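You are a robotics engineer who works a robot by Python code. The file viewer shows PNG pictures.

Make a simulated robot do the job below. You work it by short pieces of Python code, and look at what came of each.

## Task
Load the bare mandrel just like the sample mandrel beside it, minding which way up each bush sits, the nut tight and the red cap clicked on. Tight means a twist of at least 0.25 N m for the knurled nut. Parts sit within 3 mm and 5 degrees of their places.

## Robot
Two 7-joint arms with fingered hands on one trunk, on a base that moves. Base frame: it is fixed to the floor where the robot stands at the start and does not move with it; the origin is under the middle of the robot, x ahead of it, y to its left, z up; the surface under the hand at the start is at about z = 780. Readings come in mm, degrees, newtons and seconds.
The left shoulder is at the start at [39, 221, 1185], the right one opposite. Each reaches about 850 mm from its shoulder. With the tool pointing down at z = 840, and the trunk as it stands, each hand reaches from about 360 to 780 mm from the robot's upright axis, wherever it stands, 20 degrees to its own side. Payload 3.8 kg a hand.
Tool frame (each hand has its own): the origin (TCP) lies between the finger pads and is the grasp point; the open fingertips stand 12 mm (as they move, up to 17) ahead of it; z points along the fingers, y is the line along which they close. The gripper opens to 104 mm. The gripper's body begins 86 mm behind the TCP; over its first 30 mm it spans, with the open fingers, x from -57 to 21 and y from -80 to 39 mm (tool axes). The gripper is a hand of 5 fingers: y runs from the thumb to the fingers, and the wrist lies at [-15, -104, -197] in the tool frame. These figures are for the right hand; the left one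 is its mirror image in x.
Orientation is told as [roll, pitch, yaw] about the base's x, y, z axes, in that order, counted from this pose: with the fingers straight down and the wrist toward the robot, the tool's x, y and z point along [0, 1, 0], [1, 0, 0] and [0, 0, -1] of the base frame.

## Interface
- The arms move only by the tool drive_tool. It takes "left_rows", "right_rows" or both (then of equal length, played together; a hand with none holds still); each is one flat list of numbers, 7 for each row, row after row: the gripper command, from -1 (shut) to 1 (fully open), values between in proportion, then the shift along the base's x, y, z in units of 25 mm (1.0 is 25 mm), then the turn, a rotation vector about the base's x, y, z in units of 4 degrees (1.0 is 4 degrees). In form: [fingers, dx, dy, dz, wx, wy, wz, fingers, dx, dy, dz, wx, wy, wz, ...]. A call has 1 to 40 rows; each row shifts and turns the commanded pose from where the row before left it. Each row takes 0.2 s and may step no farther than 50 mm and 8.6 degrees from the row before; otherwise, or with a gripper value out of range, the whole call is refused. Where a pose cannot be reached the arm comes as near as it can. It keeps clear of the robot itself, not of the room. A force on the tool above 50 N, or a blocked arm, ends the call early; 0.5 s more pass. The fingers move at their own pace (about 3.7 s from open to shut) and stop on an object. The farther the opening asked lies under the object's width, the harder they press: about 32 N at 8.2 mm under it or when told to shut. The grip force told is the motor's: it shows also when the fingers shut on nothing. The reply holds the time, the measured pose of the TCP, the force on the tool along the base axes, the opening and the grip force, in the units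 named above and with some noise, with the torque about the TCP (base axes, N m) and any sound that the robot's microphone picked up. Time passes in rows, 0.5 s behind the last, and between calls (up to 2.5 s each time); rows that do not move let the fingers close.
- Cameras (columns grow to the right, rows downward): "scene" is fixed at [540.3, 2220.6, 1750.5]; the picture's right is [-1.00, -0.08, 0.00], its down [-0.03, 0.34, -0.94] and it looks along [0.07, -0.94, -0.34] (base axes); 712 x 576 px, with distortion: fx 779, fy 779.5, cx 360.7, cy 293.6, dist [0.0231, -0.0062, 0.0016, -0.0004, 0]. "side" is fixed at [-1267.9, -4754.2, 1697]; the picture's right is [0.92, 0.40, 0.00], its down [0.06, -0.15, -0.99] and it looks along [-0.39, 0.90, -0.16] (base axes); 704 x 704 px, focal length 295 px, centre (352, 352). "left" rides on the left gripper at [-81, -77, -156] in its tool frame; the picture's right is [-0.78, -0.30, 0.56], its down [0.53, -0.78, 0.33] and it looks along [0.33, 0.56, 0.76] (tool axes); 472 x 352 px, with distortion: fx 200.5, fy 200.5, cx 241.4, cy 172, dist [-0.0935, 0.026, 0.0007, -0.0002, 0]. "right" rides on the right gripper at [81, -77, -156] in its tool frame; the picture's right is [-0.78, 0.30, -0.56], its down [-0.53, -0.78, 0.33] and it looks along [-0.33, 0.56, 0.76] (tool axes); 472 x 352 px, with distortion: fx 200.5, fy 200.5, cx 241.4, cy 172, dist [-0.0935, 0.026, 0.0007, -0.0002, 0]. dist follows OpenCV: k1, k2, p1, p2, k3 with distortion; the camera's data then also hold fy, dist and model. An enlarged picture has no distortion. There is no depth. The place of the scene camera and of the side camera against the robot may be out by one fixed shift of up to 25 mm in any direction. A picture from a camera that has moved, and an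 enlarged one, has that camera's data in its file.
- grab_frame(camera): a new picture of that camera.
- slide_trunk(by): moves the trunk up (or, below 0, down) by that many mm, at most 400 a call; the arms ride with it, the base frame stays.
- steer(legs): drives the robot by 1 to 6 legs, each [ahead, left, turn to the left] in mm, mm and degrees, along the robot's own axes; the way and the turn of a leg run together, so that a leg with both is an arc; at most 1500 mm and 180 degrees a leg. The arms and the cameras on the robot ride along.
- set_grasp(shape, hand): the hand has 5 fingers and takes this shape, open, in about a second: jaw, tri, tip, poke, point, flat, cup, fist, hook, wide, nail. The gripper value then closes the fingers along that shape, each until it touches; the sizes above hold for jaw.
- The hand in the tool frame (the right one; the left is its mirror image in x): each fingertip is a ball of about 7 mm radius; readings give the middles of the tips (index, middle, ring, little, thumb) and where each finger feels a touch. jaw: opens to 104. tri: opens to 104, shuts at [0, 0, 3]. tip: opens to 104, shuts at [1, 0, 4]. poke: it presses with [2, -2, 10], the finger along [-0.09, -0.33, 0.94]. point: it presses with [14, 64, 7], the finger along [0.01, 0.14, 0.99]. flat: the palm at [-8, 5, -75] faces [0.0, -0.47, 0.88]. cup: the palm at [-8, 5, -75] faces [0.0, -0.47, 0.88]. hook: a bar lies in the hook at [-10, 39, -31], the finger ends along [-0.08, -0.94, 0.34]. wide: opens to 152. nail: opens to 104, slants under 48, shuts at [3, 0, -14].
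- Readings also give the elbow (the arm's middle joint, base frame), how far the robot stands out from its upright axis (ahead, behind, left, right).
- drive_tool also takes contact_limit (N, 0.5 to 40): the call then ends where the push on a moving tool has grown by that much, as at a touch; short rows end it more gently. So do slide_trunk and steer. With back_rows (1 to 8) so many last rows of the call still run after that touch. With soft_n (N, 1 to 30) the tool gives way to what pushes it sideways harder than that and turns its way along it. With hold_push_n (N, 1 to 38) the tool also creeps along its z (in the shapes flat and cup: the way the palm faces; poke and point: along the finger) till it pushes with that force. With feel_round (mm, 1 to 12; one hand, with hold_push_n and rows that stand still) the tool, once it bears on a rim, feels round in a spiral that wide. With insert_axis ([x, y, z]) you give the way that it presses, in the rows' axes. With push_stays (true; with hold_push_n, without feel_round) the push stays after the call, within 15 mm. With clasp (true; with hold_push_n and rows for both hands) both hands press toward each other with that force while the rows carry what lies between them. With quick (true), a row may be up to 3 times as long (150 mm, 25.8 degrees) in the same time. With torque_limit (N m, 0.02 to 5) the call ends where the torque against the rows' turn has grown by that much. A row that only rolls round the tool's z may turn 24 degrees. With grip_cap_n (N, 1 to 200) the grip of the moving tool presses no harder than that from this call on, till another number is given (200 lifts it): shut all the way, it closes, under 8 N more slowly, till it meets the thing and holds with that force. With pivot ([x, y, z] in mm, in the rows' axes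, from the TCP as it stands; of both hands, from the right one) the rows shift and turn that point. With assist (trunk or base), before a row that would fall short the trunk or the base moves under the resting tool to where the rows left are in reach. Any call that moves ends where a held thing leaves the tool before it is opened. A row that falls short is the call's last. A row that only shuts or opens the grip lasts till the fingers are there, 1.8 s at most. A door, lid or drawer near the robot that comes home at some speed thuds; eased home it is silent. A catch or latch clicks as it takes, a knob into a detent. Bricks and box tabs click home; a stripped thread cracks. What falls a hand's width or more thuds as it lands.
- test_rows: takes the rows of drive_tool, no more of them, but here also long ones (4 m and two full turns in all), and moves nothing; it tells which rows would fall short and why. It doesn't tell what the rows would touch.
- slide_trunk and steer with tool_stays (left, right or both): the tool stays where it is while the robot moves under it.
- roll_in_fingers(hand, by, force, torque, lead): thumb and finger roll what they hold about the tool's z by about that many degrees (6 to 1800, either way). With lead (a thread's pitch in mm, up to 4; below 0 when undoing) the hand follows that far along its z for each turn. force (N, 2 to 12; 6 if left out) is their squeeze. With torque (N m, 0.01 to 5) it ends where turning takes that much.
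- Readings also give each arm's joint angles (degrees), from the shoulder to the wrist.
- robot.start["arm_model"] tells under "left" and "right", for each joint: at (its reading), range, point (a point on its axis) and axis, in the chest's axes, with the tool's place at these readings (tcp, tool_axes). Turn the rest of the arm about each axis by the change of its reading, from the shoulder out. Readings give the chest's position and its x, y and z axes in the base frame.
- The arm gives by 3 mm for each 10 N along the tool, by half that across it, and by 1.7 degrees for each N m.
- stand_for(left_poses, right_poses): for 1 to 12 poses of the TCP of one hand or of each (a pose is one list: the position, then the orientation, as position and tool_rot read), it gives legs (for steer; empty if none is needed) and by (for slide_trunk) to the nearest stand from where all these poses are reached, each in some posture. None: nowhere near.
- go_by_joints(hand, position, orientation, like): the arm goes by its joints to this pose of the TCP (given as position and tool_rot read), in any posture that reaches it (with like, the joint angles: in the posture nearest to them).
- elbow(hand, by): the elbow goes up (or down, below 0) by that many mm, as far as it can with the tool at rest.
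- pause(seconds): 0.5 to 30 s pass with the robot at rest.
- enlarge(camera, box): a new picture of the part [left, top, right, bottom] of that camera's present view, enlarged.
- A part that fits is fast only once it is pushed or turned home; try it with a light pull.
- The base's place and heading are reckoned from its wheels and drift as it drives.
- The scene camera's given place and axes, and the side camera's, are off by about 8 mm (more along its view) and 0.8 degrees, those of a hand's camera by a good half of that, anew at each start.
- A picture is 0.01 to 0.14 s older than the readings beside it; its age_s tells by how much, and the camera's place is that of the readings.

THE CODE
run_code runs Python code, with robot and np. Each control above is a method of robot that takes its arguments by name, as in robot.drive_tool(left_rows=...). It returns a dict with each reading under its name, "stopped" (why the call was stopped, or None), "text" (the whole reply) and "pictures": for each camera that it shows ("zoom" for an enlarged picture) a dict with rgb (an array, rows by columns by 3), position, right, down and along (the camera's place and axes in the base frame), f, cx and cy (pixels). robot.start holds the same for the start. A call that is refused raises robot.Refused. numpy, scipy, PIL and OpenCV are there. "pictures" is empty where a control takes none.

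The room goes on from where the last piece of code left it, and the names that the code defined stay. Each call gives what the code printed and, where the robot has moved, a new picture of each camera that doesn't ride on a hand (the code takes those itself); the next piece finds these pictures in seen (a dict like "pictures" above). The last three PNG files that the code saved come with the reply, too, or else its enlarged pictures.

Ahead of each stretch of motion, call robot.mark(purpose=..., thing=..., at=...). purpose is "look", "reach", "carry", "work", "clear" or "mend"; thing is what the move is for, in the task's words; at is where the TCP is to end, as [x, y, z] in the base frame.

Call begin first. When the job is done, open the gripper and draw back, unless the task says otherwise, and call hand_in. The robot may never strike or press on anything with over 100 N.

Request:
begin()

```text
The code runs in /workdir/runs/start0.
clock: 0.0
left_position: [361.3, 321.2, 1271.0]
left_tool_rot: [0.0, 0.0, 0.0]
left_wrist_force: [0.2, -0.3, -0.7]
left_moment: [-0.01, 0.01, 0.02]
left_gripper_width: 103.7
left_grip_force: 0.1
left_shape: jaw
left_fingertips: [[-6.6, 58.6, 3.0], [10.6, 58.6, 4.1], [28.1, 59.6, 0.0], [43.6, 58.0, -18.7], [-0.8, -59.0, 2.2]]
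left_joint angles: [24.1, 107.5, 28.2, 116.9, 108.6, -89.9, 34.0]
left_elbow: [29.6, 495.7, 1290.9]
right_position: [471.2, -35.2, 1275.9]
right_tool_rot: [0.0, -0.1, 0.1]
right_wrist_force: [0.6, -0.8, -0.4]
right_moment: [0.01, 0.01, 0.02]
right_gripper_width: 103.6
right_grip_force: 0.0
right_shape: jaw
right_fingertips: [[6.3, 58.3, 3.9], [-11.5, 59.3, 3.7], [-28.1, 59.3, -0.2], [-42.9, 57.2, -18.8], [-0.4, -59.5, 0.8]]
right_joint angles: [115.7, 23.9, -63.3, 93.5, -105.4, 109.8, -116.8]
right_elbow: [295.0, -315.4, 1291.7]
trunk travel left (down, up): [-261.0, 196.0]
robot x, y, heading: [3.3, -2.7, 0.0]
stands out: [547.0, 316.0, 571.0, 390.0]
chest position: [-0.2, 0.2, 1189.2]
chest axes: [[0.9948, 0.0, -0.1019], [0.0, 1.0, -0.0001], [0.1019, 0.0001, 0.9948]]
at 0 s; pictures: scene, side
```

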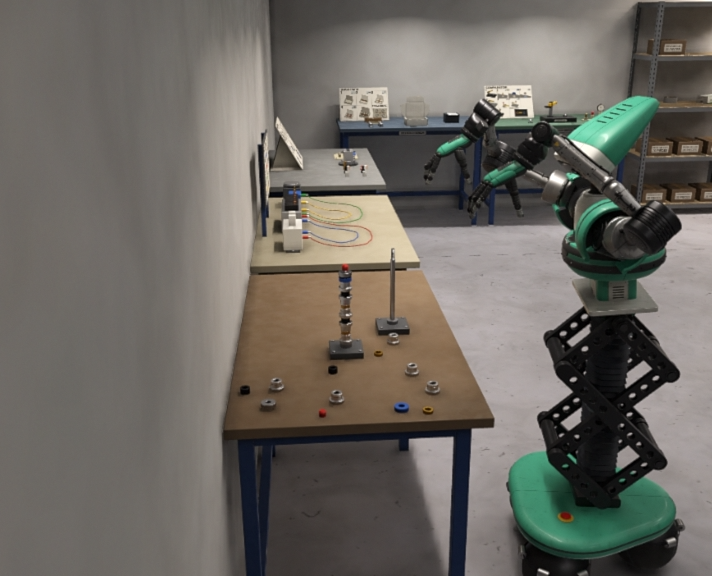

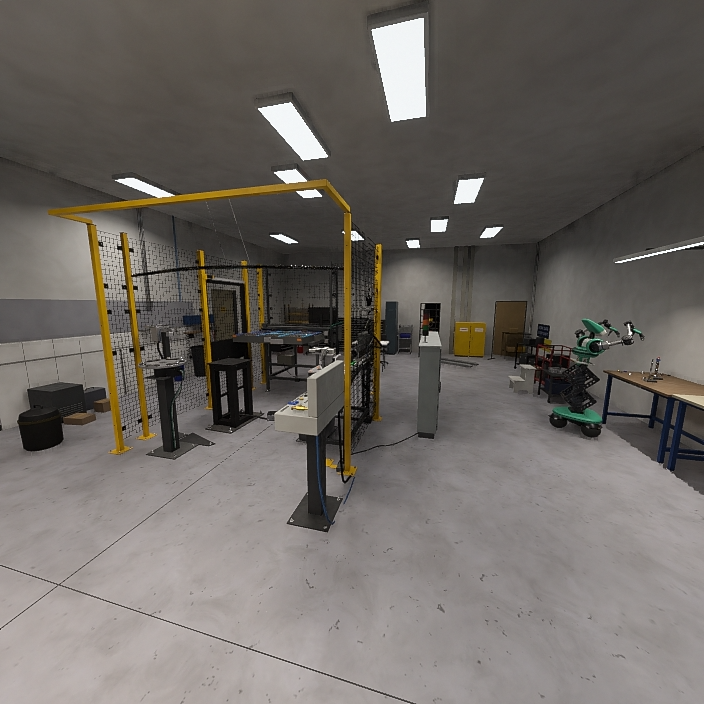

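```python
from PIL import Image
import cv2, json
print(robot.start.keys())
print(robot.start['arm_model'])
def save(p,name):
    Image.fromarray(np.asarray(p['rgb']).astype(np.uint8)).save(name)
z1=robot.enlarge(camera='scene',box=[310,240,430,365])['pictures']['zoom']; save(z1,'z1.png')
z2=robot.enlarge(camera='scene',box=[225,320,455,430])['pictures']['zoom']; save(z2,'z2.png')
print({k:v for k,v in z1.items() if k!='rgb'}, z1['rgb'].shape)
```

```text
dict_keys(['stopped', 'text', 'clock', 'left_position', 'left_tool_rot', 'left_wrist_force', 'left_moment', 'left_gripper_width', 'left_grip_force', 'left_shape', 'left_fingertips', 'left_joint angles', 'left_elbow', 'right_position', 'right_tool_rot', 'right_wrist_force', 'right_moment', 'right_gripper_width', 'right_grip_force', 'right_shape', 'right_fingertips', 'right_joint angles', 'right_elbow', 'trunk travel left (down, up)', 'robot x, y, heading', 'stands out', 'chest position', 'chest axes', 'pictures', 'arm_model'])
{'left': {'at': [24.06, 107.51, 28.16, 116.94, 108.56, -89.89, 33.96], 'range': [[-66.0, 170.0], [-23.0, 147.0], [-147.0, 147.0], [2.0, 144.0], [-164.0, 164.0], [-115.0, 115.0], [-172.0, 172.0]], 'point': [[39.7, 152.0, 0.3], [39.7, 221.0, 0.3], [29.0, 304.5, 24.3], [22.3, 495.3, 103.3], [91.3, 459.9, 179.9], [227.3, 335.3, 305.3], [264.7, 335.3, 265.0]], 'axis': [[0.0, -1.0, -0.0001], [0.913, 0.0, 0.4079], [0.1227, -0.9536, -0.2748], [0.7739, 0.2653, -0.5751], [-0.6095, 0.5587, -0.5624], [-0.4095, -0.8293, -0.3801], [-0.68, -0.0003, 0.7332]], 'slides': [False, False, False, False, False, False, False], 'tcp': [351.3, 320.3, 119.7], 'tool_axes': [[-0.0002, 1.0, 0.0003], [0.9948, 0.0001, 0.1018], [0.1018, 0.0003, -0.9948]]}, 'right': {'at': [115.67, 23.88, -63.33, 93.5, -105.37, 109.75, -116.76], 'range':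 [[-66.0, 170.0], [-23.0, 147.0], [-147.0, 147.0], [2.0, 144.0], [-164.0, 164.0], [-115.0, 115.0], [-172.0, 172.0]], 'point': [[39.7, -152.2, 0.2], [39.8, -221.2, 0.2], [111.9, -256.7, 34.9], [284.3, -315.2, 132.5], [317.3, -237.5, 201.5], [335.4, -50.1, 321.1], [372.8, -50.1, 280.8]], 'axis': [[0.0, -1.0, -0.0001], [0.4334, 0.0001, -0.9012], [0.8241, -0.4048, 0.3963], [-0.551, -0.4105, 0.7265], [0.0809, 0.8403, 0.5361], [-0.6547, 0.4503, -0.607], [0.6799, 0.0002, -0.7333]], 'slides': [False, False, False, False, False, False, False], 'tcp': [459.3, -35.1, 135.5], 'tool_axes': [[0.0, 1.0, 0.0002], [0.9948, 0.0, 0.1017], [0.1017, 0.0002, -0.9948]]}}
{'position': array([ 540.3, 2220.6, 1750.5]), 'right': array([-0.9969, -0.079 ,  0.    ]), 'down': array([-0.0268,  0.3376, -0.9409]), 'along': array([ 0.0743, -0.938 , -0.3387]), 'f': 3600.3, 'cx': 312.9, 'cy': 247.5, 'age_s': 0.029} (577, 712, 3)
at 0 s; pictures: z1.png, z2.png
```

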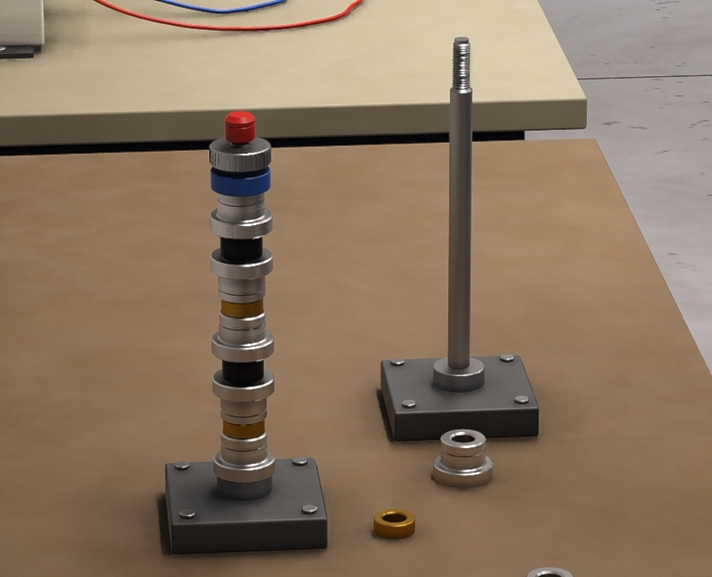

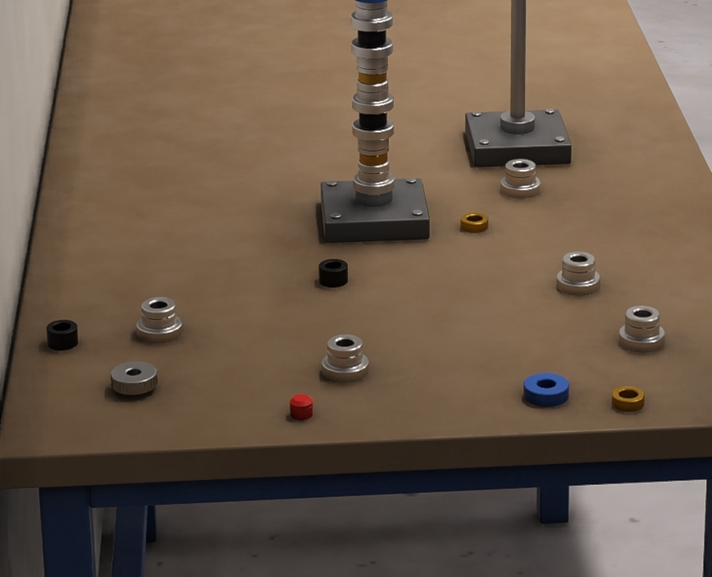

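```python
def zoom(cam,box,name=None):
    p=robot.enlarge(camera=cam,box=box)['pictures']['zoom']
    if name: save(p,name)
    return p
za=zoom('scene',[315,260,378,311],'za.png')
zb=zoom('scene',[315,305,378,356],'zb.png')
pl=robot.grab_frame(camera='left')['pictures']['left']; pr=robot.grab_frame(camera='right')['pictures']['right']
Image.fromarray(np.hstack([pl['rgb'],pr['rgb']])).resize((1416,528)).save('h.png')
for p in (za,zb,pl,pr): print({k:v for k,v in p.items() if k!='rgb'})
```

```text
{'position': array([ 540.3, 2220.6, 1750.5]), 'right': array([-0.9969, -0.079 ,  0.    ]), 'down': array([-0.0268,  0.3376, -0.9409]), 'along': array([ 0.0743, -0.938 , -0.3387]), 'f': 8805.5, 'cx': 516.5, 'cy': 380.2, 'age_s': 0.029}
{'position': array([ 540.3, 2220.6, 1750.5]), 'right': array([-0.9969, -0.079 ,  0.    ]), 'down': array([-0.0268,  0.3376, -0.9409]), 'along': array([ 0.0743, -0.938 , -0.3387]), 'f': 8805.5, 'cx': 516.5, 'cy': -128.1, 'age_s': 0.029}
{'position': array([ 284.7,  239. , 1428.5]), 'right': array([-0.2968, -0.775 , -0.5579]), 'down': array([-0.7773,  0.5355, -0.3304]), 'along': array([ 0.5547,  0.3356, -0.7614]), 'f': 200.5, 'cx': 241.4, 'cy': 172.0, 'fy': 200.5, 'dist': array([-0.0935,  0.026 ,  0.0007, -0.0002,  0.    ]), 'model': 'radial', 'age_s': 0.037}
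{'position': array([ 393.2,   46.1, 1432.4]), 'right': array([ 0.2979, -0.7766,  0.5551]), 'down': array([-0.7759, -0.5357, -0.3331]), 'along': array([ 0.556 , -0.3315, -0.7622]), 'f': 200.5, 'cx': 241.4, 'cy': 172.0, 'fy': 200.5, 'dist': array([-0.0935,  0.026 ,  0.0007, -0.0002,  0.    ]), 'model': 'radial', 'age_s': 0.052}
at 0 s; pictures: za.png, zb.png, h.png
```

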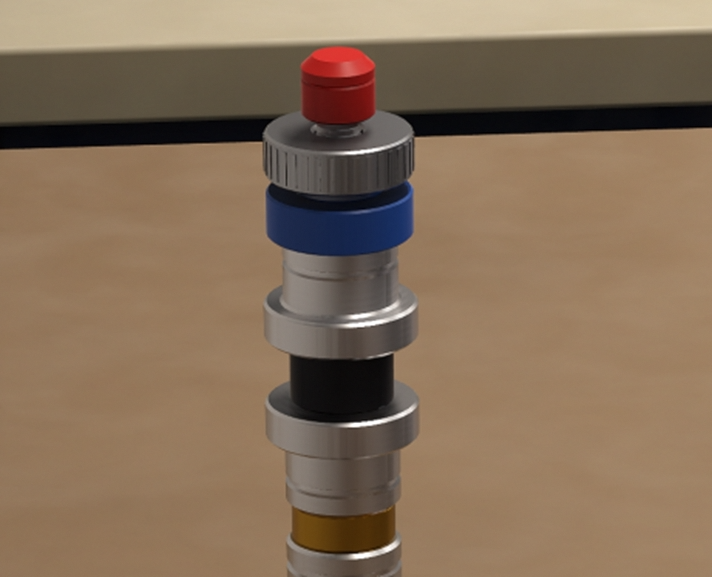

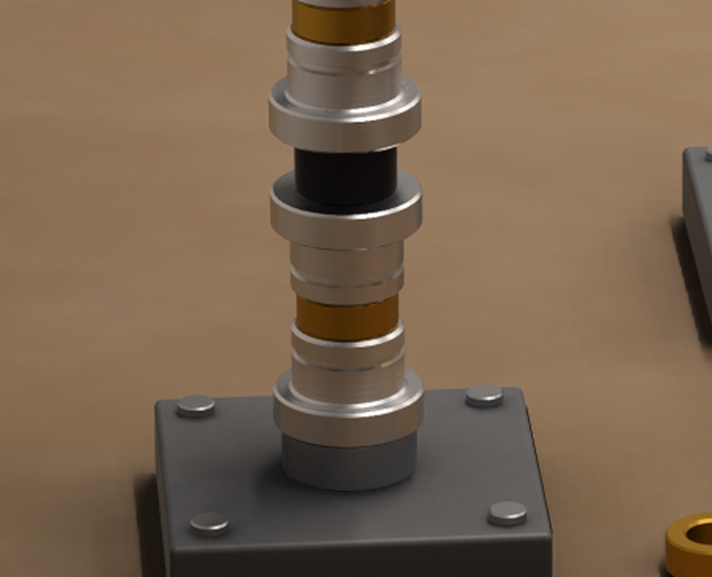

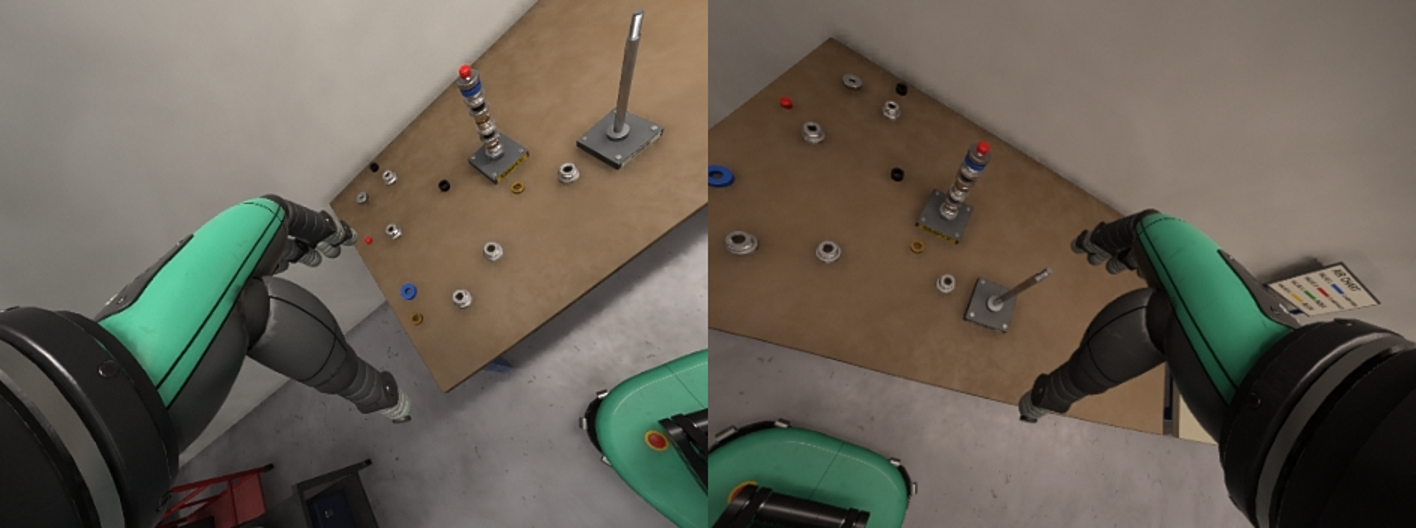

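```python
from scipy.spatial.transform import Rotation as Rot
def ray(p,u,v):
    if 'dist' in p and p.get('dist') is not None:
        K=np.array([[p['f'],0,p['cx']],[0,p.get('fy',p['f']),p['cy']],[0,0,1.]])
        x,y=cv2.undistortPointsIter(np.array([[[u,v]]],float),K,np.array(p['dist'],float),None,None,(3,100,1e-9))[0,0]
    else:
        x,y=(u-p['cx'])/p['f'],(v-p['cy'])/p['f']
    d=np.array(p['right'])*x+np.array(p['down'])*y+np.array(p['along'])
    return np.array(p['position'],float),d/np.linalg.norm(d)
def onz(p,u,v,z):
    o,d=ray(p,u,v); return o+d*(z-o[2])/d[2]
def proj(p,X):
    X=np.atleast_2d(np.array(X,float))-np.array(p['position'])
    c=np.stack([X@np.array(p['right']),X@np.array(p['down']),X@np.array(p['along'])],1)
    x,y=c[:,0]/c[:,2],c[:,1]/c[:,2]
    if 'dist' in p and p.get('dist') is not None:
        k1,k2,p1,p2,k3=p['dist']; r2=x*x+y*y; s=1+k1*r2+k2*r2*r2+k3*r2**3
        x,y=x*s+2*p1*x*y+p2*(r2+2*x*x), y*s+p1*(r2+2*y*y)+2*p2*x*y
    return np.stack([p['f']*x+p['cx'],p.get('fy',p['f'])*y+p['cy']],1).squeeze()
def tri(rays):
    A=np.zeros((3,3));b=np.zeros(3)
    for o,d in rays:
        M=np.eye(3)-np.outer(d,d);A+=M;b+=M@o
    X=np.linalg.solve(A,b)
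    return X,[np.linalg.norm(np.cross(X-o,d)) for o,d in rays]
np.set_printoptions(precision=2,suppress=True,linewidth=150)
s1=zoom('scene',[230,355,349,425],'s1.png')
s2=zoom('scene',[365,325,455,420],'s2.png')
s3=zoom('scene',[350,243,440,340],'s3.png')
```

```text
at 0 s; pictures: s1.png, s2.png, s3.png
```

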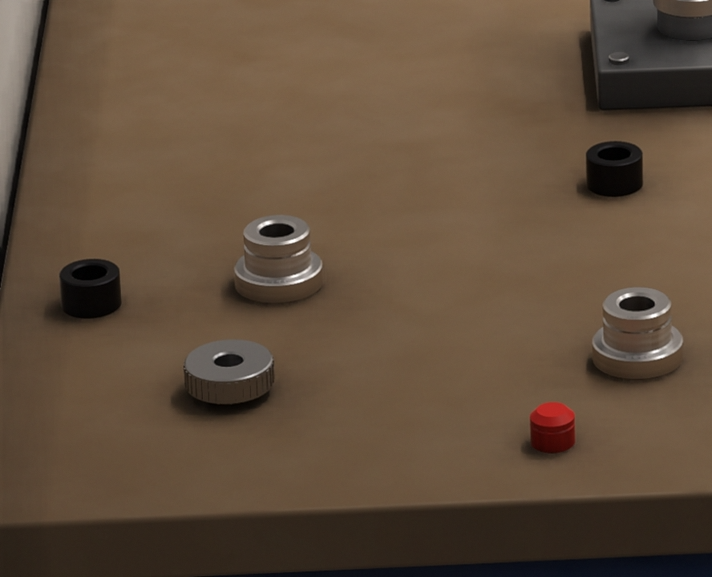

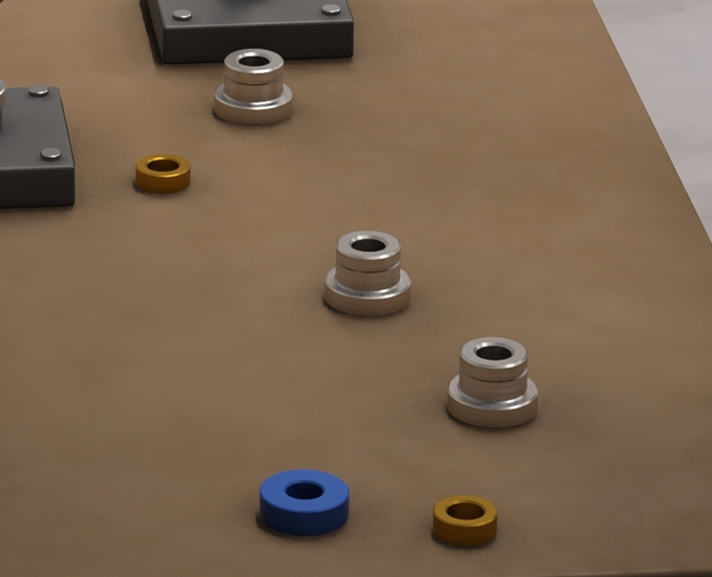

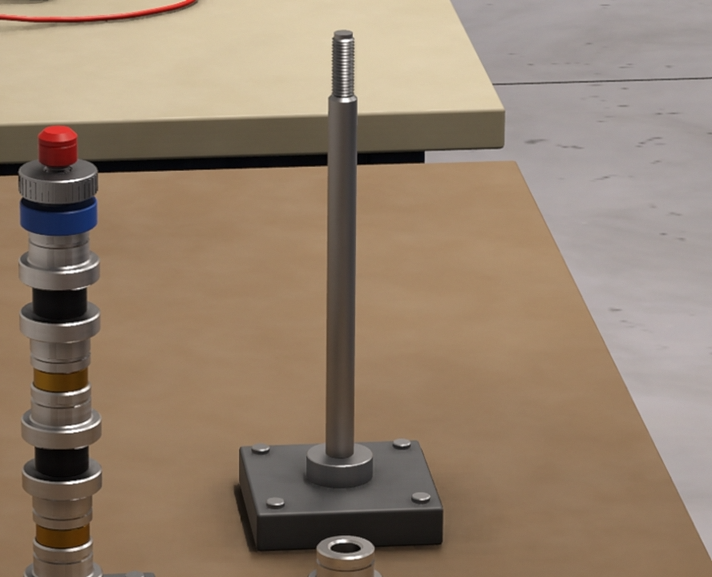

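```python
l1=zoom('left',[225,95,345,230],'l1.png')
l2=zoom('left',[295,0,450,135],'l2.png')
r1=zoom('right',[0,40,160,180],'r1.png')
```

```text
at 0 s; pictures: l1.png, l2.png, r1.png
```

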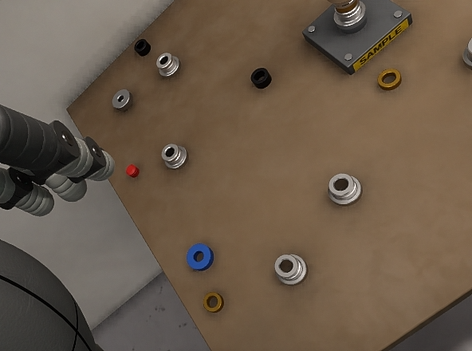

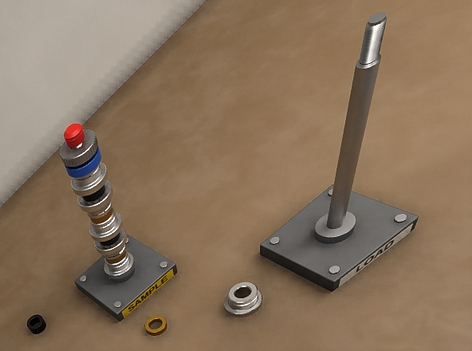

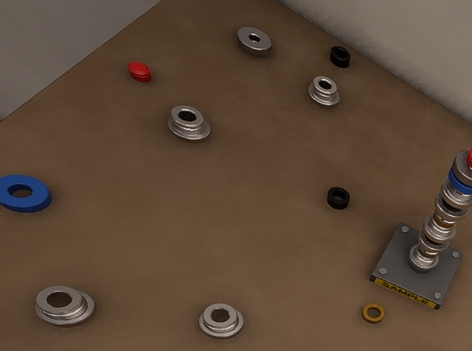

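```python
r2=zoom('right',[115,85,245,230],'r2.png')
```

```text
at 0 s; pictures: r2.png
```

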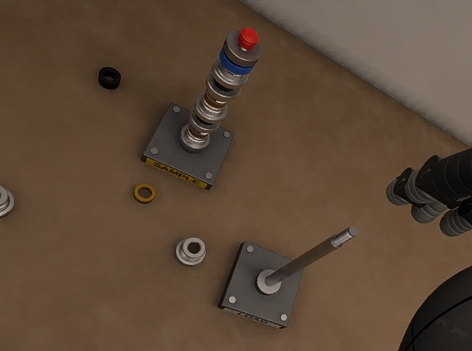

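```python
from scipy.optimize import least_squares
P=dict(s1=s1,s2=s2,s3=s3,l1=l1,l2=l2,r1=r1,r2=r2)
obs={
'B1':[('s2',254,61),('l2',242.5,292),('r2',194,247)],
'G1':[('s2',163,165),('l1',389,77),('l2',155.5,323.5),('r2',144.5,192.5),('r1',373,312)],
'B2':[('s2',368,244.5),('l1',341,184),('r1',220.5,315)],
'B3':[('s2',493.5,352.5),('l1',286.5,265.5),('r1',58,299.5)],
'Blue':[('s2',304.5,490),('l1',199,256),('r1',20,190.5)],
'G2':[('s2',465,510.5),('l1',212.5,301.5)],
'K1':[('s1',614.5,152.5),('l1',261,74),('r1',338,194),('r2',109.5,74)],
'B4':[('s1',636.5,303),('l1',170,152),('r1',186,116)],
'B5':[('s1',276.5,230),('l1',164.5,60),('r1',325,84.5)],
'K2':[('s1',90,271),('l1',141,44),('r1',341,52)],
'nut':[('s1',228.5,359.5),('l1',120.5,98.5),('r1',255,38)],
'cap':[('s1',552.5,410),('l1',131.5,169.5),('r1',139,67)],
'tip':[('s3',343.5,33.5),('l2',377,17.5),('r2',353,231.5)],
'stop':[('s3',58,131),('l2',72,129),('r2',249.5,35)],
'scrA':[('s3',275.5,501),('l2',275,240.5),('r2',249.5,249)],
'scrB':[('s3',421,496),('l2',334.5,269),('r2',232.5,299.5)],
'scrC':[('s3',402,442),('l2',400,217.5),('r2',284,317.5)],
}
X0={}
for k,v in obs.items():
    X,e=tri([ray(P[c],u,w) for c,u,w in v]); X0[k]=X; print(k,X,np.array(e))
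def adj(p,d):
    q=dict(p); R=Rot.from_rotvec(np.radians(d[3:6])).as_matrix()
    q['position']=np.array(p['position'])+d[:3]
    for a in('right','down','along'): q[a]=R@np.array(p[a])
    return q
names=list(obs)
def res(x):
    D={'s':x[:6],'l':x[6:12],'r':x[12:18]}; r=[]
    for i,k in enumerate(names):
        X=x[18+3*i:21+3*i]
        for c,u,w in obs[k]:
            r+=list((proj(adj(P[c],D[c[0]]),X)-[u,w])/0.8)
    r+=list(x[:3]/16)+list(x[3:6]/0.6)+list(x[6:9]/3)+list(x[9:12]/0.4)+list(x[12:15]/3)+list(x[15:18]/0.4)
    zb=[x[20+3*names.index(k)] for k in('B1','B2','B3','B4','B5')]
    r+=list((np.array(zb)-np.mean(zb))/0.3)
    return np.array(r)
sol=least_squares(res,np.concatenate([np.zeros(18)]+[X0[k] for k in names]))
print(sol.cost,sol.x[:18].reshape(3,6))
X1={k:sol.x[18+3*i:21+3*i] for i,k in enumerate(names)}
for k in names: print(k,X1[k])
Ds=sol.x[:6].copy()
```

```text
B1 [616.63  16.45 823.34] [1.89 2.22 1.36]
G1 [657.14 105.14 804.42] [1.89 3.23 2.77 2.57 1.98]
B2 [557.54 223.77 820.54] [3.59 4.17 3.38]
B3 [501.55 328.77 819.23] [4.5  4.73 3.85]
Blue [580.68 430.71 802.5 ] [4.   4.86 3.69]
G2 [513.07 443.62 803.23] [4.03 4.03]
K1 [777.41 228.89 808.62] [0.6  3.95 1.92 1.77]
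B4 [749.22 399.63 817.15] [0.95 4.81 4.11]
B5 [918.01 339.95 816.09] [0.44 4.03 4.42]
K2 [998.35 365.84 805.7 ] [0.38 4.23 4.33]
nut [921.54 441.87 804.17] [0.34 4.99 4.73]
cap [777.17 474.99 803.91] [1.2  3.75 3.05]
tip [ 622.08  -89.27 1065.49] [1.95 1.17 2.71]
stop [ 752.13   94.52 1066.26] [3.3  3.48 6.08]
scrA [654.7  -47.83 821.25] [0.37 1.56 1.28]
scrB [579.95 -59.89 822.2 ] [2.19 1.81 1.34]
scrC [ 591.47 -133.48  823.47] [1.53 1.54 0.92]
15.49045760550346 [[ 5.62  2.02 -8.31  0.19 -0.34 -0.03]
 [-0.38 -1.06 -4.72  0.22  0.11  0.19]
 [ 0.19  0.99  5.01  0.07 -0.01 -0.11]]
B1 [625.04  15.2  804.65]
G1 [665.61 106.74 787.21]
B2 [564.14 228.13 804.65]
B3 [507.15 335.54 804.63]
Blue [587.05 439.12 789.23]
G2 [519.52 449.22 787.38]
K1 [787.55 234.33 794.62]
B4 [758.08 407.34 804.71]
B5 [928.2  346.31 804.59]
K2 [1008.5   372.58  794.58]
nut [931.03 449.1  793.17]
cap [785.81 483.75 792.64]
tip [ 632.54  -96.5  1047.95]
stop [ 762.93   95.51 1053.63]
scrA [664.5  -51.12 802.16]
scrB [587.98 -63.78 801.98]
scrC [ 600.14 -139.85  802.3 ]
at 0 s; pictures: none, as the robot has not moved
```

```python
sc=robot.grab_frame(camera='scene')['pictures']['scene']
def zs(X,half=25,name=None,D=None):
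    u,v=proj(adj(sc,Ds if D is None else D),X)
    p=zoom('scene',[int(u-half*1.236),int(v-half),int(u+half*1.236),int(v+half)],name)
    return p
ims=[]
zz={}
for k in ('B3','nut','cap','tip','K1','G2'):
    zz[k]=zs(X1[k]-[0,0,10 if k!='tip' else 20],12)
    ims.append(zz[k]['rgb'][:570,:700])
    print(k,zz[k]['f'],zz[k]['rgb'].shape, 'mm/px',(X1[k]-sc['position'])@sc['along']/zz[k]['f'])
for i in range(3): Image.fromarray(np.hstack(ims[2*i:2*i+2])).save(f'm{i}.png')
```

```text
B3 12200.9 (577, 712, 3) mm/px 0.1709781046577481
nut 12200.9 (577, 712, 3) mm/px 0.16514707074535
cap 12200.9 (577, 712, 3) mm/px 0.16161427210567628
tip 12200.9 (577, 712, 3) mm/px 0.198202387186301
K1 12200.9 (577, 712, 3) mm/px 0.18074443011023558
G2 12200.9 (577, 712, 3) mm/px 0.16279309514248405
at 0 s; pictures: m0.png, m1.png, m2.png
```

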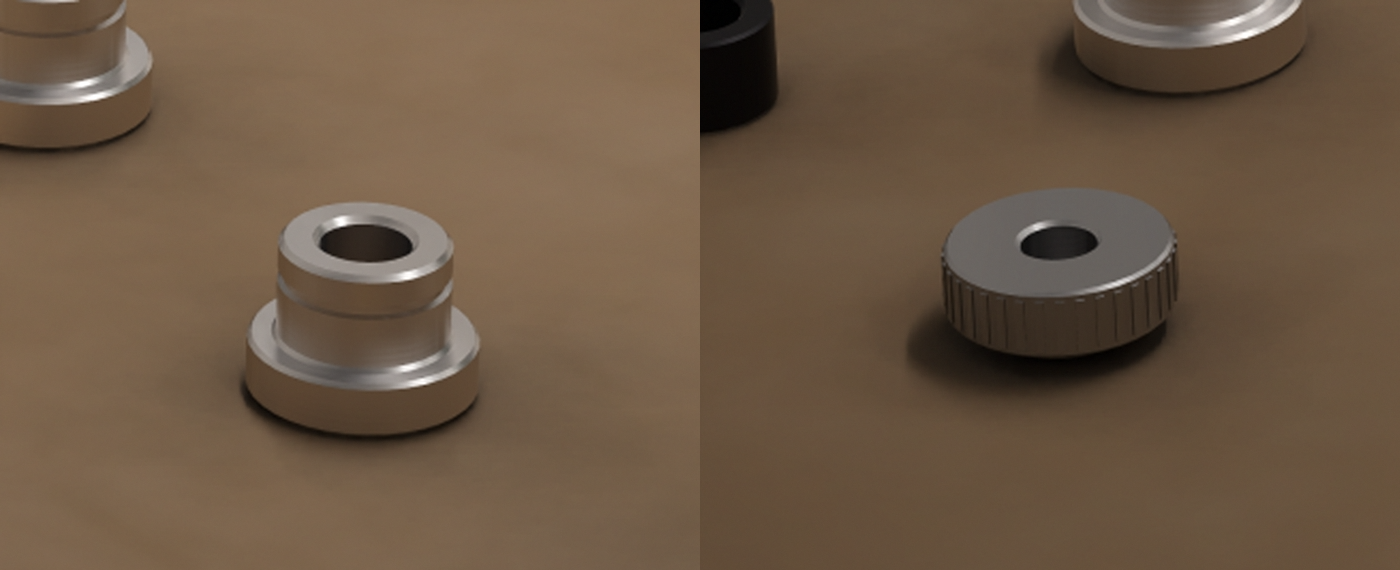

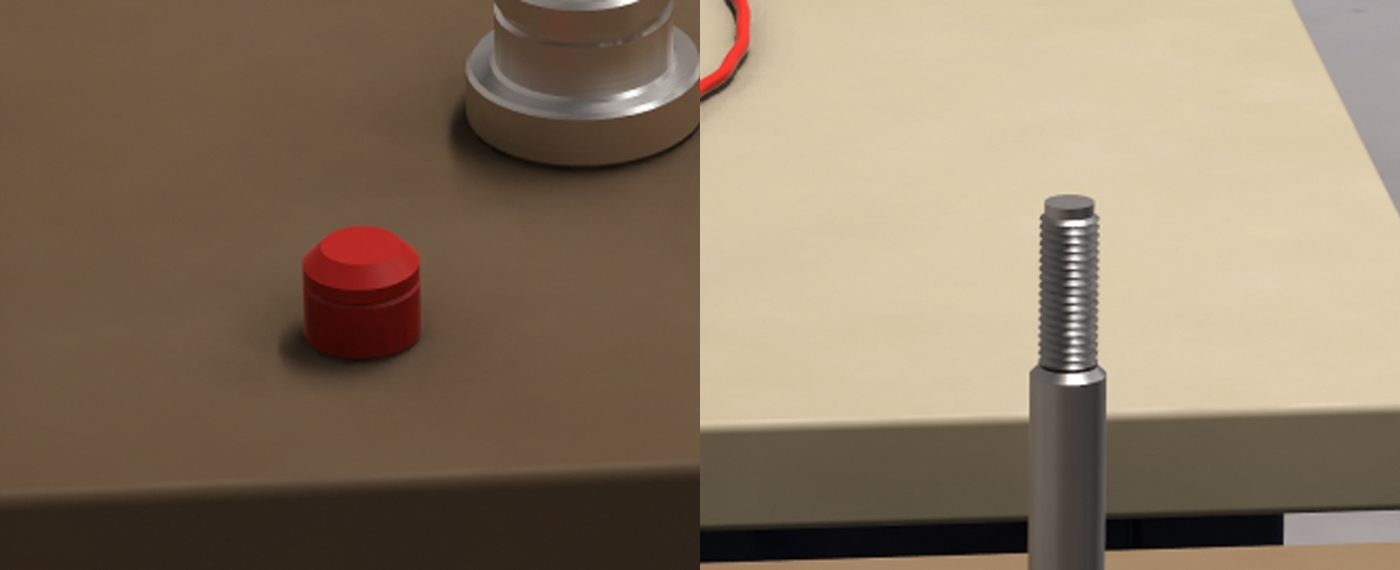

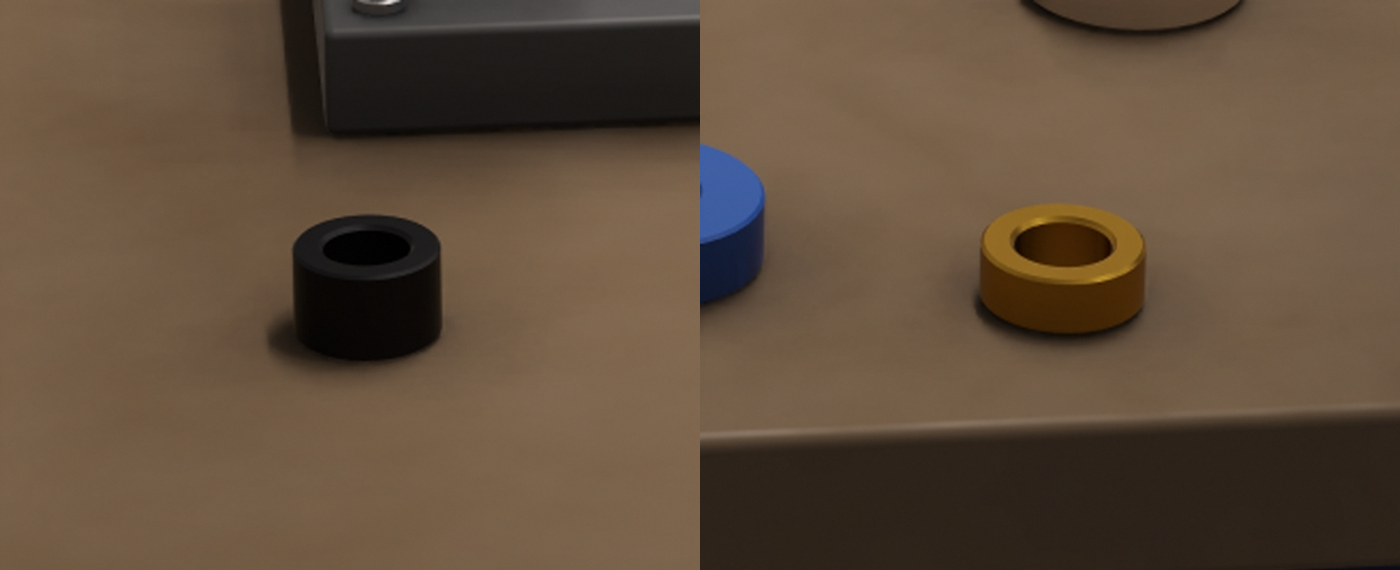

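```python
S=adj(sc,Ds)
for n,(u,v) in dict(nearL=(494,419),nearWall=(222,431),farL=(422,270),farWall=(250,275)).items(): print(n,onz(S,u,v,778))
print('leg far',onz(S,403,450,0))
t1=zoom('scene',[420,260,712,576],'t1.png')
t2=zoom('side',[530,300,700,470],'t2.png')
t3=zoom('scene',[410,85,590,230],'t3.png')
print(robot.start['text'])
```

```text
nearL [354.47 472.34 778.  ]
nearWall [1021.09  576.66  778.  ]
farL [ 539.59 -710.04  778.  ]
farWall [1206.2  -607.97  778.  ]
leg far [ 603.36 -646.8     0.  ]
clock: 0.0
left_position: [361.3, 321.2, 1271.0]
left_tool_rot: [0.0, 0.0, 0.0]
left_wrist_force: [0.2, -0.3, -0.7]
left_moment: [-0.01, 0.01, 0.02]
left_gripper_width: 103.7
left_grip_force: 0.1
left_shape: jaw
left_fingertips: [[-6.6, 58.6, 3.0], [10.6, 58.6, 4.1], [28.1, 59.6, 0.0], [43.6, 58.0, -18.7], [-0.8, -59.0, 2.2]]
left_joint angles: [24.1, 107.5, 28.2, 116.9, 108.6, -89.9, 34.0]
left_elbow: [29.6, 495.7, 1290.9]
right_position: [471.2, -35.2, 1275.9]
right_tool_rot: [0.0, -0.1, 0.1]
right_wrist_force: [0.6, -0.8, -0.4]
right_moment: [0.01, 0.01, 0.02]
right_gripper_width: 103.6
right_grip_force: 0.0
right_shape: jaw
right_fingertips: [[6.3, 58.3, 3.9], [-11.5, 59.3, 3.7], [-28.1, 59.3, -0.2], [-42.9, 57.2, -18.8], [-0.4, -59.5, 0.8]]
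right_joint angles: [115.7, 23.9, -63.3, 93.5, -105.4, 109.8, -116.8]
right_elbow: [295.0, -315.4, 1291.7]
trunk travel left (down, up): [-261.0, 196.0]
robot x, y, heading: [3.3, -2.7, 0.0]
stands out: [547.0, 316.0, 571.0, 390.0]
chest position: [-0.2, 0.2, 1189.2]
chest axes: [[0.9948, 0.0, -0.1019], [0.0, 1.0, -0.0001], [0.1019, 0.0001, 0.9948]]
at 0 s; pictures: t1.png, t2.png, t3.png
```

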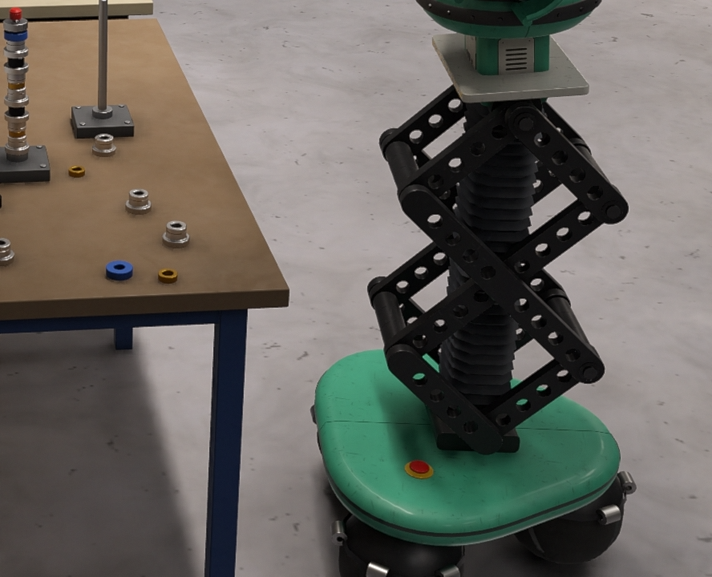

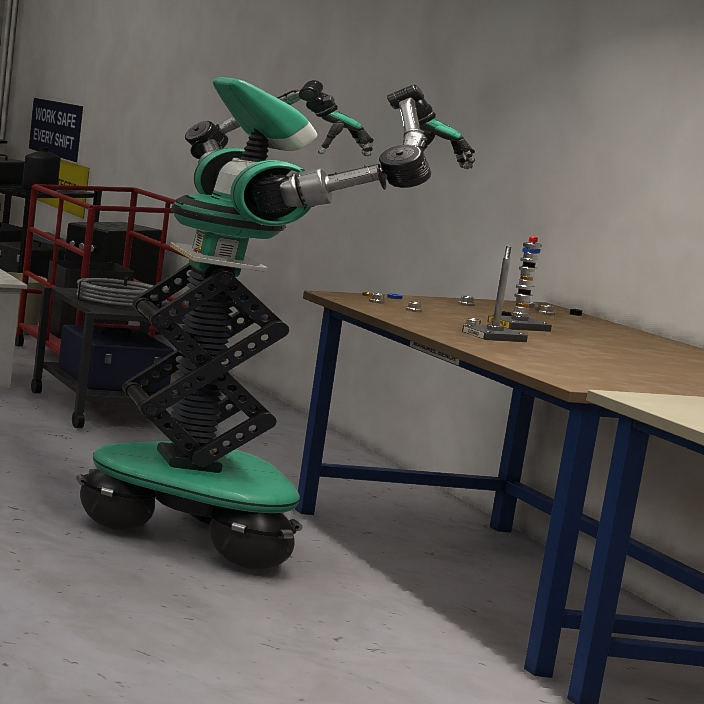

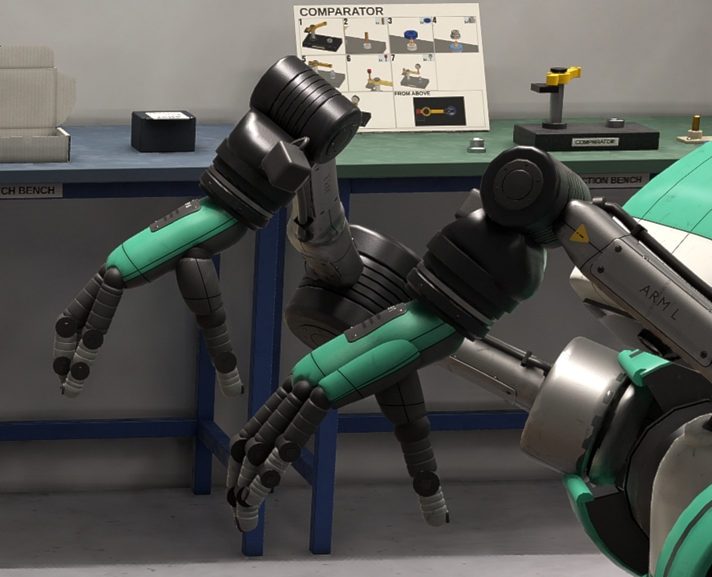

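```python
AM=robot.start['arm_model']
R0=np.array([[0,1,0],[1,0,0],[0,0,-1.]]).T
def rpy2R(rpy): return Rot.from_euler('xyz',rpy,degrees=True).as_matrix()@R0
def R2rpy(R): return Rot.from_matrix(R@R0.T).as_euler('xyz',degrees=True)
def Rz(a): return Rot.from_euler('z',a,degrees=True).as_matrix()
def Rx(a): return Rot.from_euler('x',a,degrees=True).as_matrix()
def Ry(a): return Rot.from_euler('y',a,degrees=True).as_matrix()
def ori(hand,yaw,th): return rpy2R([-th if hand=='left' else th,0,yaw])
def fk(hand,q):
    m=AM[hand]; R=np.eye(3); t=np.zeros(3); pts=[]; axs=[]
    for i in range(7):
        p=R@np.array(m['point'][i])+t; a=R@np.array(m['axis'][i]); pts.append(p); axs.append(a)
        Q=cv2.Rodrigues(a/np.linalg.norm(a)*np.radians(q[i]-m['at'][i]))[0]
        R=Q@R; t=Q@(t-p)+p
    return R@np.array(m['tcp'])+t, R@np.array(m['tool_axes']).T, np.array(pts), np.array(axs)
def ik(hand,p,R,chest,q0,it=60,center=0.0):
    cp,cR=chest; pc=cR.T@(np.array(p)-cp); Rc=cR.T@R
    rg=np.array(AM[hand]['range']); q=np.array(q0,float); mid=rg.mean(1); hw=(rg[:,1]-rg[:,0])/2
    for k in range(it):
        t,Rt,pts,ax=fk(hand,q)
        e=np.concatenate([pc-t,200*Rot.from_matrix(Rc@Rt.T).as_rotvec()])
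        if np.linalg.norm(e)<0.3 and (center==0 or k>it*0.6): break
        J=np.vstack([np.cross(ax,t-pts).T,200*ax.T])
        Jp=J.T@np.linalg.inv(J@J.T+100*np.eye(6))
        dq=np.degrees(Jp@e)
        if center and k<it*0.6: dq+= (np.eye(7)-Jp@J)@(-center*((q-mid)/hw)**3)
        dq*=min(1,20/max(1e-9,np.abs(dq).max()))
        q=np.clip(q+dq,rg[:,0]+1,rg[:,1]-1)
    t,Rt,pts,ax=fk(hand,q)
    err=np.linalg.norm(np.concatenate([pc-t,200*Rot.from_matrix(Rc@Rt.T).as_rotvec()]))
    return q,err,pts@cR.T+cp,np.min(np.minimum(q-rg[:,0],rg[:,1]-q))
cR0=np.array(robot.start['chest axes']).T
def chest_at(x,y,h,dz=0): return np.array([x,y,1189.2+dz])+Rz(h)@np.array([-3.5,2.9,0]), Rz(h)@cR0
nn=np.array([np.cos(np.radians(8.9)),np.sin(np.radians(8.9))]); tt=np.array([-nn[1],nn[0]])
print(ori('left',0,35)@[15,-104,-197], ori('left',0,35)@[-81,-77,-156])
ZT=777.5
xy=175*nn-10*tt; ch=chest_at(*xy,-33,-40); print(xy,'shoulders',ch[0]+ch[1]@[39.7,221,0],ch[0]+ch[1]@[39.7,-221,0])
qn=[30,50,30,80,90,-30,30]
for k in ['B1','G1','B2','B3','Blue','G2','K1','B4','B5','K2','nut','cap','tip','low']:
    p=np.r_[X1[k][:2],790] if k not in('tip','low') else np.r_[X1['tip'][:2],1080 if k=='tip' else 835]
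    for yaw in (-60,-30,0,30,60):
        q,e,pts,mg=ik('left',p,ori('left',yaw,0 if k in('nut',) else 35),ch,AM['left']['at'],center=15)
        if e<1: print(k,yaw,q.round(),'mg',round(mg),'elbow',pts[3].round(),'wr',pts[5].round())
```

```text
[-104.    125.28  152.77] [-77.    23.13 174.25]
[174.44  17.19] shoulders [ 326.57  185.37 1145.13] [  85.84 -185.32 1145.18]
B1 -60 [ -9.  48.   5. 109.  90. -65. -13.] mg 35 elbow [429. 380. 951.] wr [681. 168. 943.]
B1 -30 [-24.  34.  16. 125.  61. -54.  17.] mg 19 elbow [338. 379. 925.] wr [597. 176. 943.]
B1 0 [-31.  24.   9. 137.  18. -51.  59.] mg 7 elbow [278. 362. 916.] wr [521. 141. 943.]
B1 30 [-27.  15.  -7. 139. -25. -67.  94.] mg 5 elbow [256. 315. 892.] wr [472.  72. 943.]
B1 60 [-17.  -1. -18. 131. -53. -87. 112.] mg 13 elbow [247. 222. 865.] wr [464. -12. 943.]
G1 -60 [-12.  47.  19.  98.  96. -77. -27.] mg 38 elbow [418. 387. 953.] wr [722. 260. 943.]
G1 -30 [-23.  28.  32. 116.  75. -66.  -2.] mg 28 elbow [325. 367. 915.] wr [638. 268. 943.]
G1 0 [-32.  16.  29. 131.  44. -53.  32.] mg 13 elbow [254. 347. 911.] wr [561. 232. 943.]
G1 30 [-33.  11.  16. 139.  -3. -57.  78.] mg 5 elbow [227. 324. 906.] wr [512. 163. 943.]
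G1 60 [-23.   3.   1. 136. -37. -78. 105.] mg 8 elbow [238. 261. 876.] wr [505.  79. 943.]
B2 -60 [-36.  29.  47. 109.  97. -92. -39.] mg 23 elbow [292. 401. 950.] wr [621. 381. 943.]
B2 -30 [-38.   9.  55. 122.  86. -80. -24.] mg 22 elbow [210. 346. 929.] wr [536. 389. 943.]
B2 0 [-45.  -8.  53. 135.  73. -61.  -6.] mg 9 elbow [137. 288. 946.] wr [460. 354. 943.]
B3 -60 [ -44.   24.   60.  103.  100. -103.  -54.] mg 12 elbow [246. 405. 969.] wr [564. 489. 943.]
B3 -30 [-42.   6.  69. 111.  95. -93. -39.] mg 22 elbow [186. 347. 945.] wr [479. 496. 943.]
B3 0 [-39. -13.  75. 123.  87. -79. -24.] mg 10 elbow [139. 264. 934.] wr [403. 461. 943.]
Blue -60 [ -34.   45.   59.   65.   99. -110.  -67.] mg 5 elbow [359. 433. 992.] wr [643. 592. 943.]
Blue -30 [-34.  29.  72.  79.  95. -99. -46.] mg 16 elbow [294. 405. 953.] wr [559. 600. 943.]
Blue 0 [-31.  12.  80.  97.  86. -85. -25.] mg 30 elbow [236. 348. 918.] wr [483. 565. 943.]
Blue 30 [-27.  -5.  83. 115.  69. -69.  -1.] mg 18 elbow [197. 271. 896.] wr [434. 496. 943.]
Blue 60 [-26. -18.  76. 130.  39. -55.  34.] mg 5 elbow [170. 209. 898.] wr [426. 411. 943.]
G2 -60 [ -43.   35.   66.   76.  100. -111.  -69.] mg 4 elbow [298. 432. 989.] wr [576. 602. 943.]
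G2 -30 [ -40.   21.   77.   85.   97. -101.  -49.] mg 14 elbow [243. 395. 958.] wr [492. 610. 943.]
G2 0 [-36.   4.  85.  99.  91. -88. -30.] mg 27 elbow [194. 331. 927.] wr [415. 575. 943.]
G2 30 [-28. -13.  91. 116.  76. -74. -10.] mg 10 elbow [171. 244. 904.] wr [366. 506. 943.]
K1 -60 [ 23.  55.   6.  48.  97. -94. -52.] mg 21 elbow [522. 345. 995.] wr [844. 388. 943.]
K1 -30 [ -4.  43.  35.  77.  87. -77. -23.] mg 38 elbow [432. 369. 942.] wr [760. 395. 943.]
K1 0 [-14.  27.  43. 100.  64. -62.   8.] mg 44 elbow [357. 347. 903.] wr [683. 360. 943.]
K1 30 [-17.  17.  39. 115.  28. -56.  50.] mg 29 elbow [312. 319. 885.] wr [634. 291. 943.]
K1 60 [-10.   8.  29. 120. -12. -68.  84.] mg 24 elbow [312. 263. 863.] wr [627. 207. 943.]
B4 -30 [ -4.  52.  49.  47.  89. -92. -47.] mg 23 elbow [453. 395. 984.] wr [730. 568. 943.]
B4 0 [-14.  32.  64.  78.  76. -76. -17.] mg 39 elbow [367. 371. 922.] wr [654. 533. 943.]
B4 30 [-16.  16.  65. 101.  53. -62.  16.] mg 39 elbow [312. 324. 887.] wr [605. 464. 943.]
B4 60 [-14.   7.  58. 114.  15. -59.  57.] mg 30 elbow [292. 281. 870.] wr [597. 380. 943.]
B5 0 [ 29.  49.  37.  36.  65. -67. -24.] mg 34 elbow [531. 329. 991.] wr [824. 472. 943.]
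B5 30 [  8.  37.  41.  72.  43. -52.  26.] mg 60 elbow [455. 328. 923.] wr [775. 403. 943.]
B5 60 [ 13.  24.  40.  83.  -0. -57.  67.] mg 47 elbow [446. 270. 891.] wr [767. 319. 943.]
K2 30 [ 42.  47.  31.  28.  45. -43.   4.] mg 26 elbow [ 558.  303. 1009.] wr [855. 429. 943.]
K2 60 [ 31.  35.  33.  53.  -0. -46.  64.] mg 51 elbow [527. 271. 949.] wr [848. 345. 943.]
nut 0 [ 21.  55.  27.  46.  47. -57. -19.] mg 44 elbow [ 516.  356. 1000.] wr [827. 464. 987.]
nut 30 [ 18.  53.  22.  56.  25. -60.  27.] mg 54 elbow [509. 353. 988.] wr [833. 410. 987.]
nut 60 [ 32.  51.  12.  48.   5. -72.  60.] mg 43 elbow [540. 322. 996.] wr [866. 366. 987.]
cap 0 [ -5.  47.  66.  49.  76. -80. -31.] mg 35 elbow [435. 393. 968.] wr [681. 609. 943.]
cap 30 [-10.  28.  71.  81.  57. -64.   4.] mg 51 elbow [366. 350. 906.] wr [633. 540. 943.]
cap 60 [ -6.  15.  66.  98.  23. -58.  44.] mg 38 elbow [344. 298. 875.] wr [625. 456. 943.]
tip -60 [-33. 111.  47. 113. 136. -47.  10.] mg 28 elbow [ 550.  355. 1230.] wr [ 689.   57. 1233.]
tip -30 [-11. 109.  29. 130.  96. -39.  70.] mg 14 elbow [ 521.  383. 1242.] wr [ 605.   64. 1233.]
tip 0 [-15. 117.  38. 140.  70. -58. 125.] mg 4 elbow [ 526.  355. 1278.] wr [ 528.   29. 1233.]
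tip 30 [-24. 137.  51. 137.  76. -82. 160.] mg 7 elbow [ 536.  268. 1334.] wr [ 479.  -40. 1233.]
low -60 [ 21.  53. -25. 107.  86. -56.   5.] mg 37 elbow [513. 335. 975.] wr [689.  57. 988.]
low -30 [  8.  59. -22. 125.  47. -44.  58.] mg 19 elbow [488. 372. 987.] wr [605.  64. 988.]
low 0 [ -1.  38. -20. 134.   6. -68.  87.] mg 10 elbow [422. 331. 909.] wr [528.  29. 988.]
at 0 s; pictures: none, as the robot has not moved
```

```python
last=robot.start
def upd(r):
    global last
    if 'left_position' in r: last=r
    return r
def pose(h,r=None):
    r=r or last
    return np.array(r[h+'_position'],float),rpy2R(r[h+'_tool_rot'])
def show(r,hs=('left',)):
    print('t',r.get('clock'),'stopped:',r['stopped'])
    for h in hs:
        print(h,'pos',r[h+'_position'],'rot',r[h+'_tool_rot'],'F',r[h+'_wrist_force'],'M',r[h+'_moment'],'w',r[h+'_gripper_width'],'gf',r[h+'_grip_force'])
        print('   tips',r[h+'_fingertips'],'q',r[h+'_joint angles'],'elbow',r[h+'_elbow'])
    for k in r:
        if k not in robot.start: print('  ',k,':',r[k])
robot.mark(purpose='reach',thing='first bush',at=[507,335,800])
r=upd(robot.set_grasp(shape='tip',hand='left'))
print(r['text'])
t3=zoom('scene',[460,130,560,230],'t3.png')
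pl2=robot.grab_frame(camera='left'); print(pl2.keys()); pl2=pl2['pictures']['left']
Image.fromarray(pl2['rgb']).resize((944,704)).save('h.png')
```

```text
clock: 0.9
left_position: [361.2, 321.2, 1271.1]
left_tool_rot: [0.0, 0.0, 0.0]
left_wrist_force: [0.3, -0.1, 0.6]
left_moment: [-0.01, -0.03, 0.01]
left_gripper_width: 103.0
left_grip_force: 0.0
left_shape: tip
left_fingertips: [[-1.3, 57.6, 2.3], [9.1, -4.1, -41.7], [25.4, -7.8, -50.1], [36.3, -9.2, -54.8], [-0.8, -59.0, 2.2]]
left_joint angles: [24.1, 107.5, 28.2, 117.0, 108.5, -89.9, 34.0]
left_elbow: [29.6, 495.7, 1290.9]
right_position: [471.1, -35.2, 1275.9]
right_tool_rot: [0.0, -0.1, 0.1]
right_wrist_force: [-0.8, 0.4, 0.0]
right_moment: [0.02, -0.01, 0.01]
right_gripper_width: 103.6
right_grip_force: 0.0
right_shape: jaw
right_fingertips: [[6.3, 58.3, 3.9], [-11.5, 59.3, 3.7], [-28.1, 59.3, -0.2], [-42.9, 57.2, -18.8], [-0.4, -59.5, 0.8]]
right_joint angles: [115.7, 23.9, -63.3, 93.5, -105.4, 109.8, -116.8]
right_elbow: [295.0, -315.4, 1291.7]
trunk travel left (down, up): [-261.0, 196.0]
robot x, y, heading: [3.3, -2.7, 0.0]
stands out: [547.0, 316.0, 571.0, 390.0]
chest position: [-0.3, 0.2, 1189.2]
chest axes: [[0.9948, 0.0, -0.1018], [0.0, 1.0, -0.0001], [0.1018, 0.0001, 0.9948]]
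dict_keys(['stopped', 'text', 'taken', 'pictures'])
at 1 s; pictures: scene, side, t3.png, h.png
```

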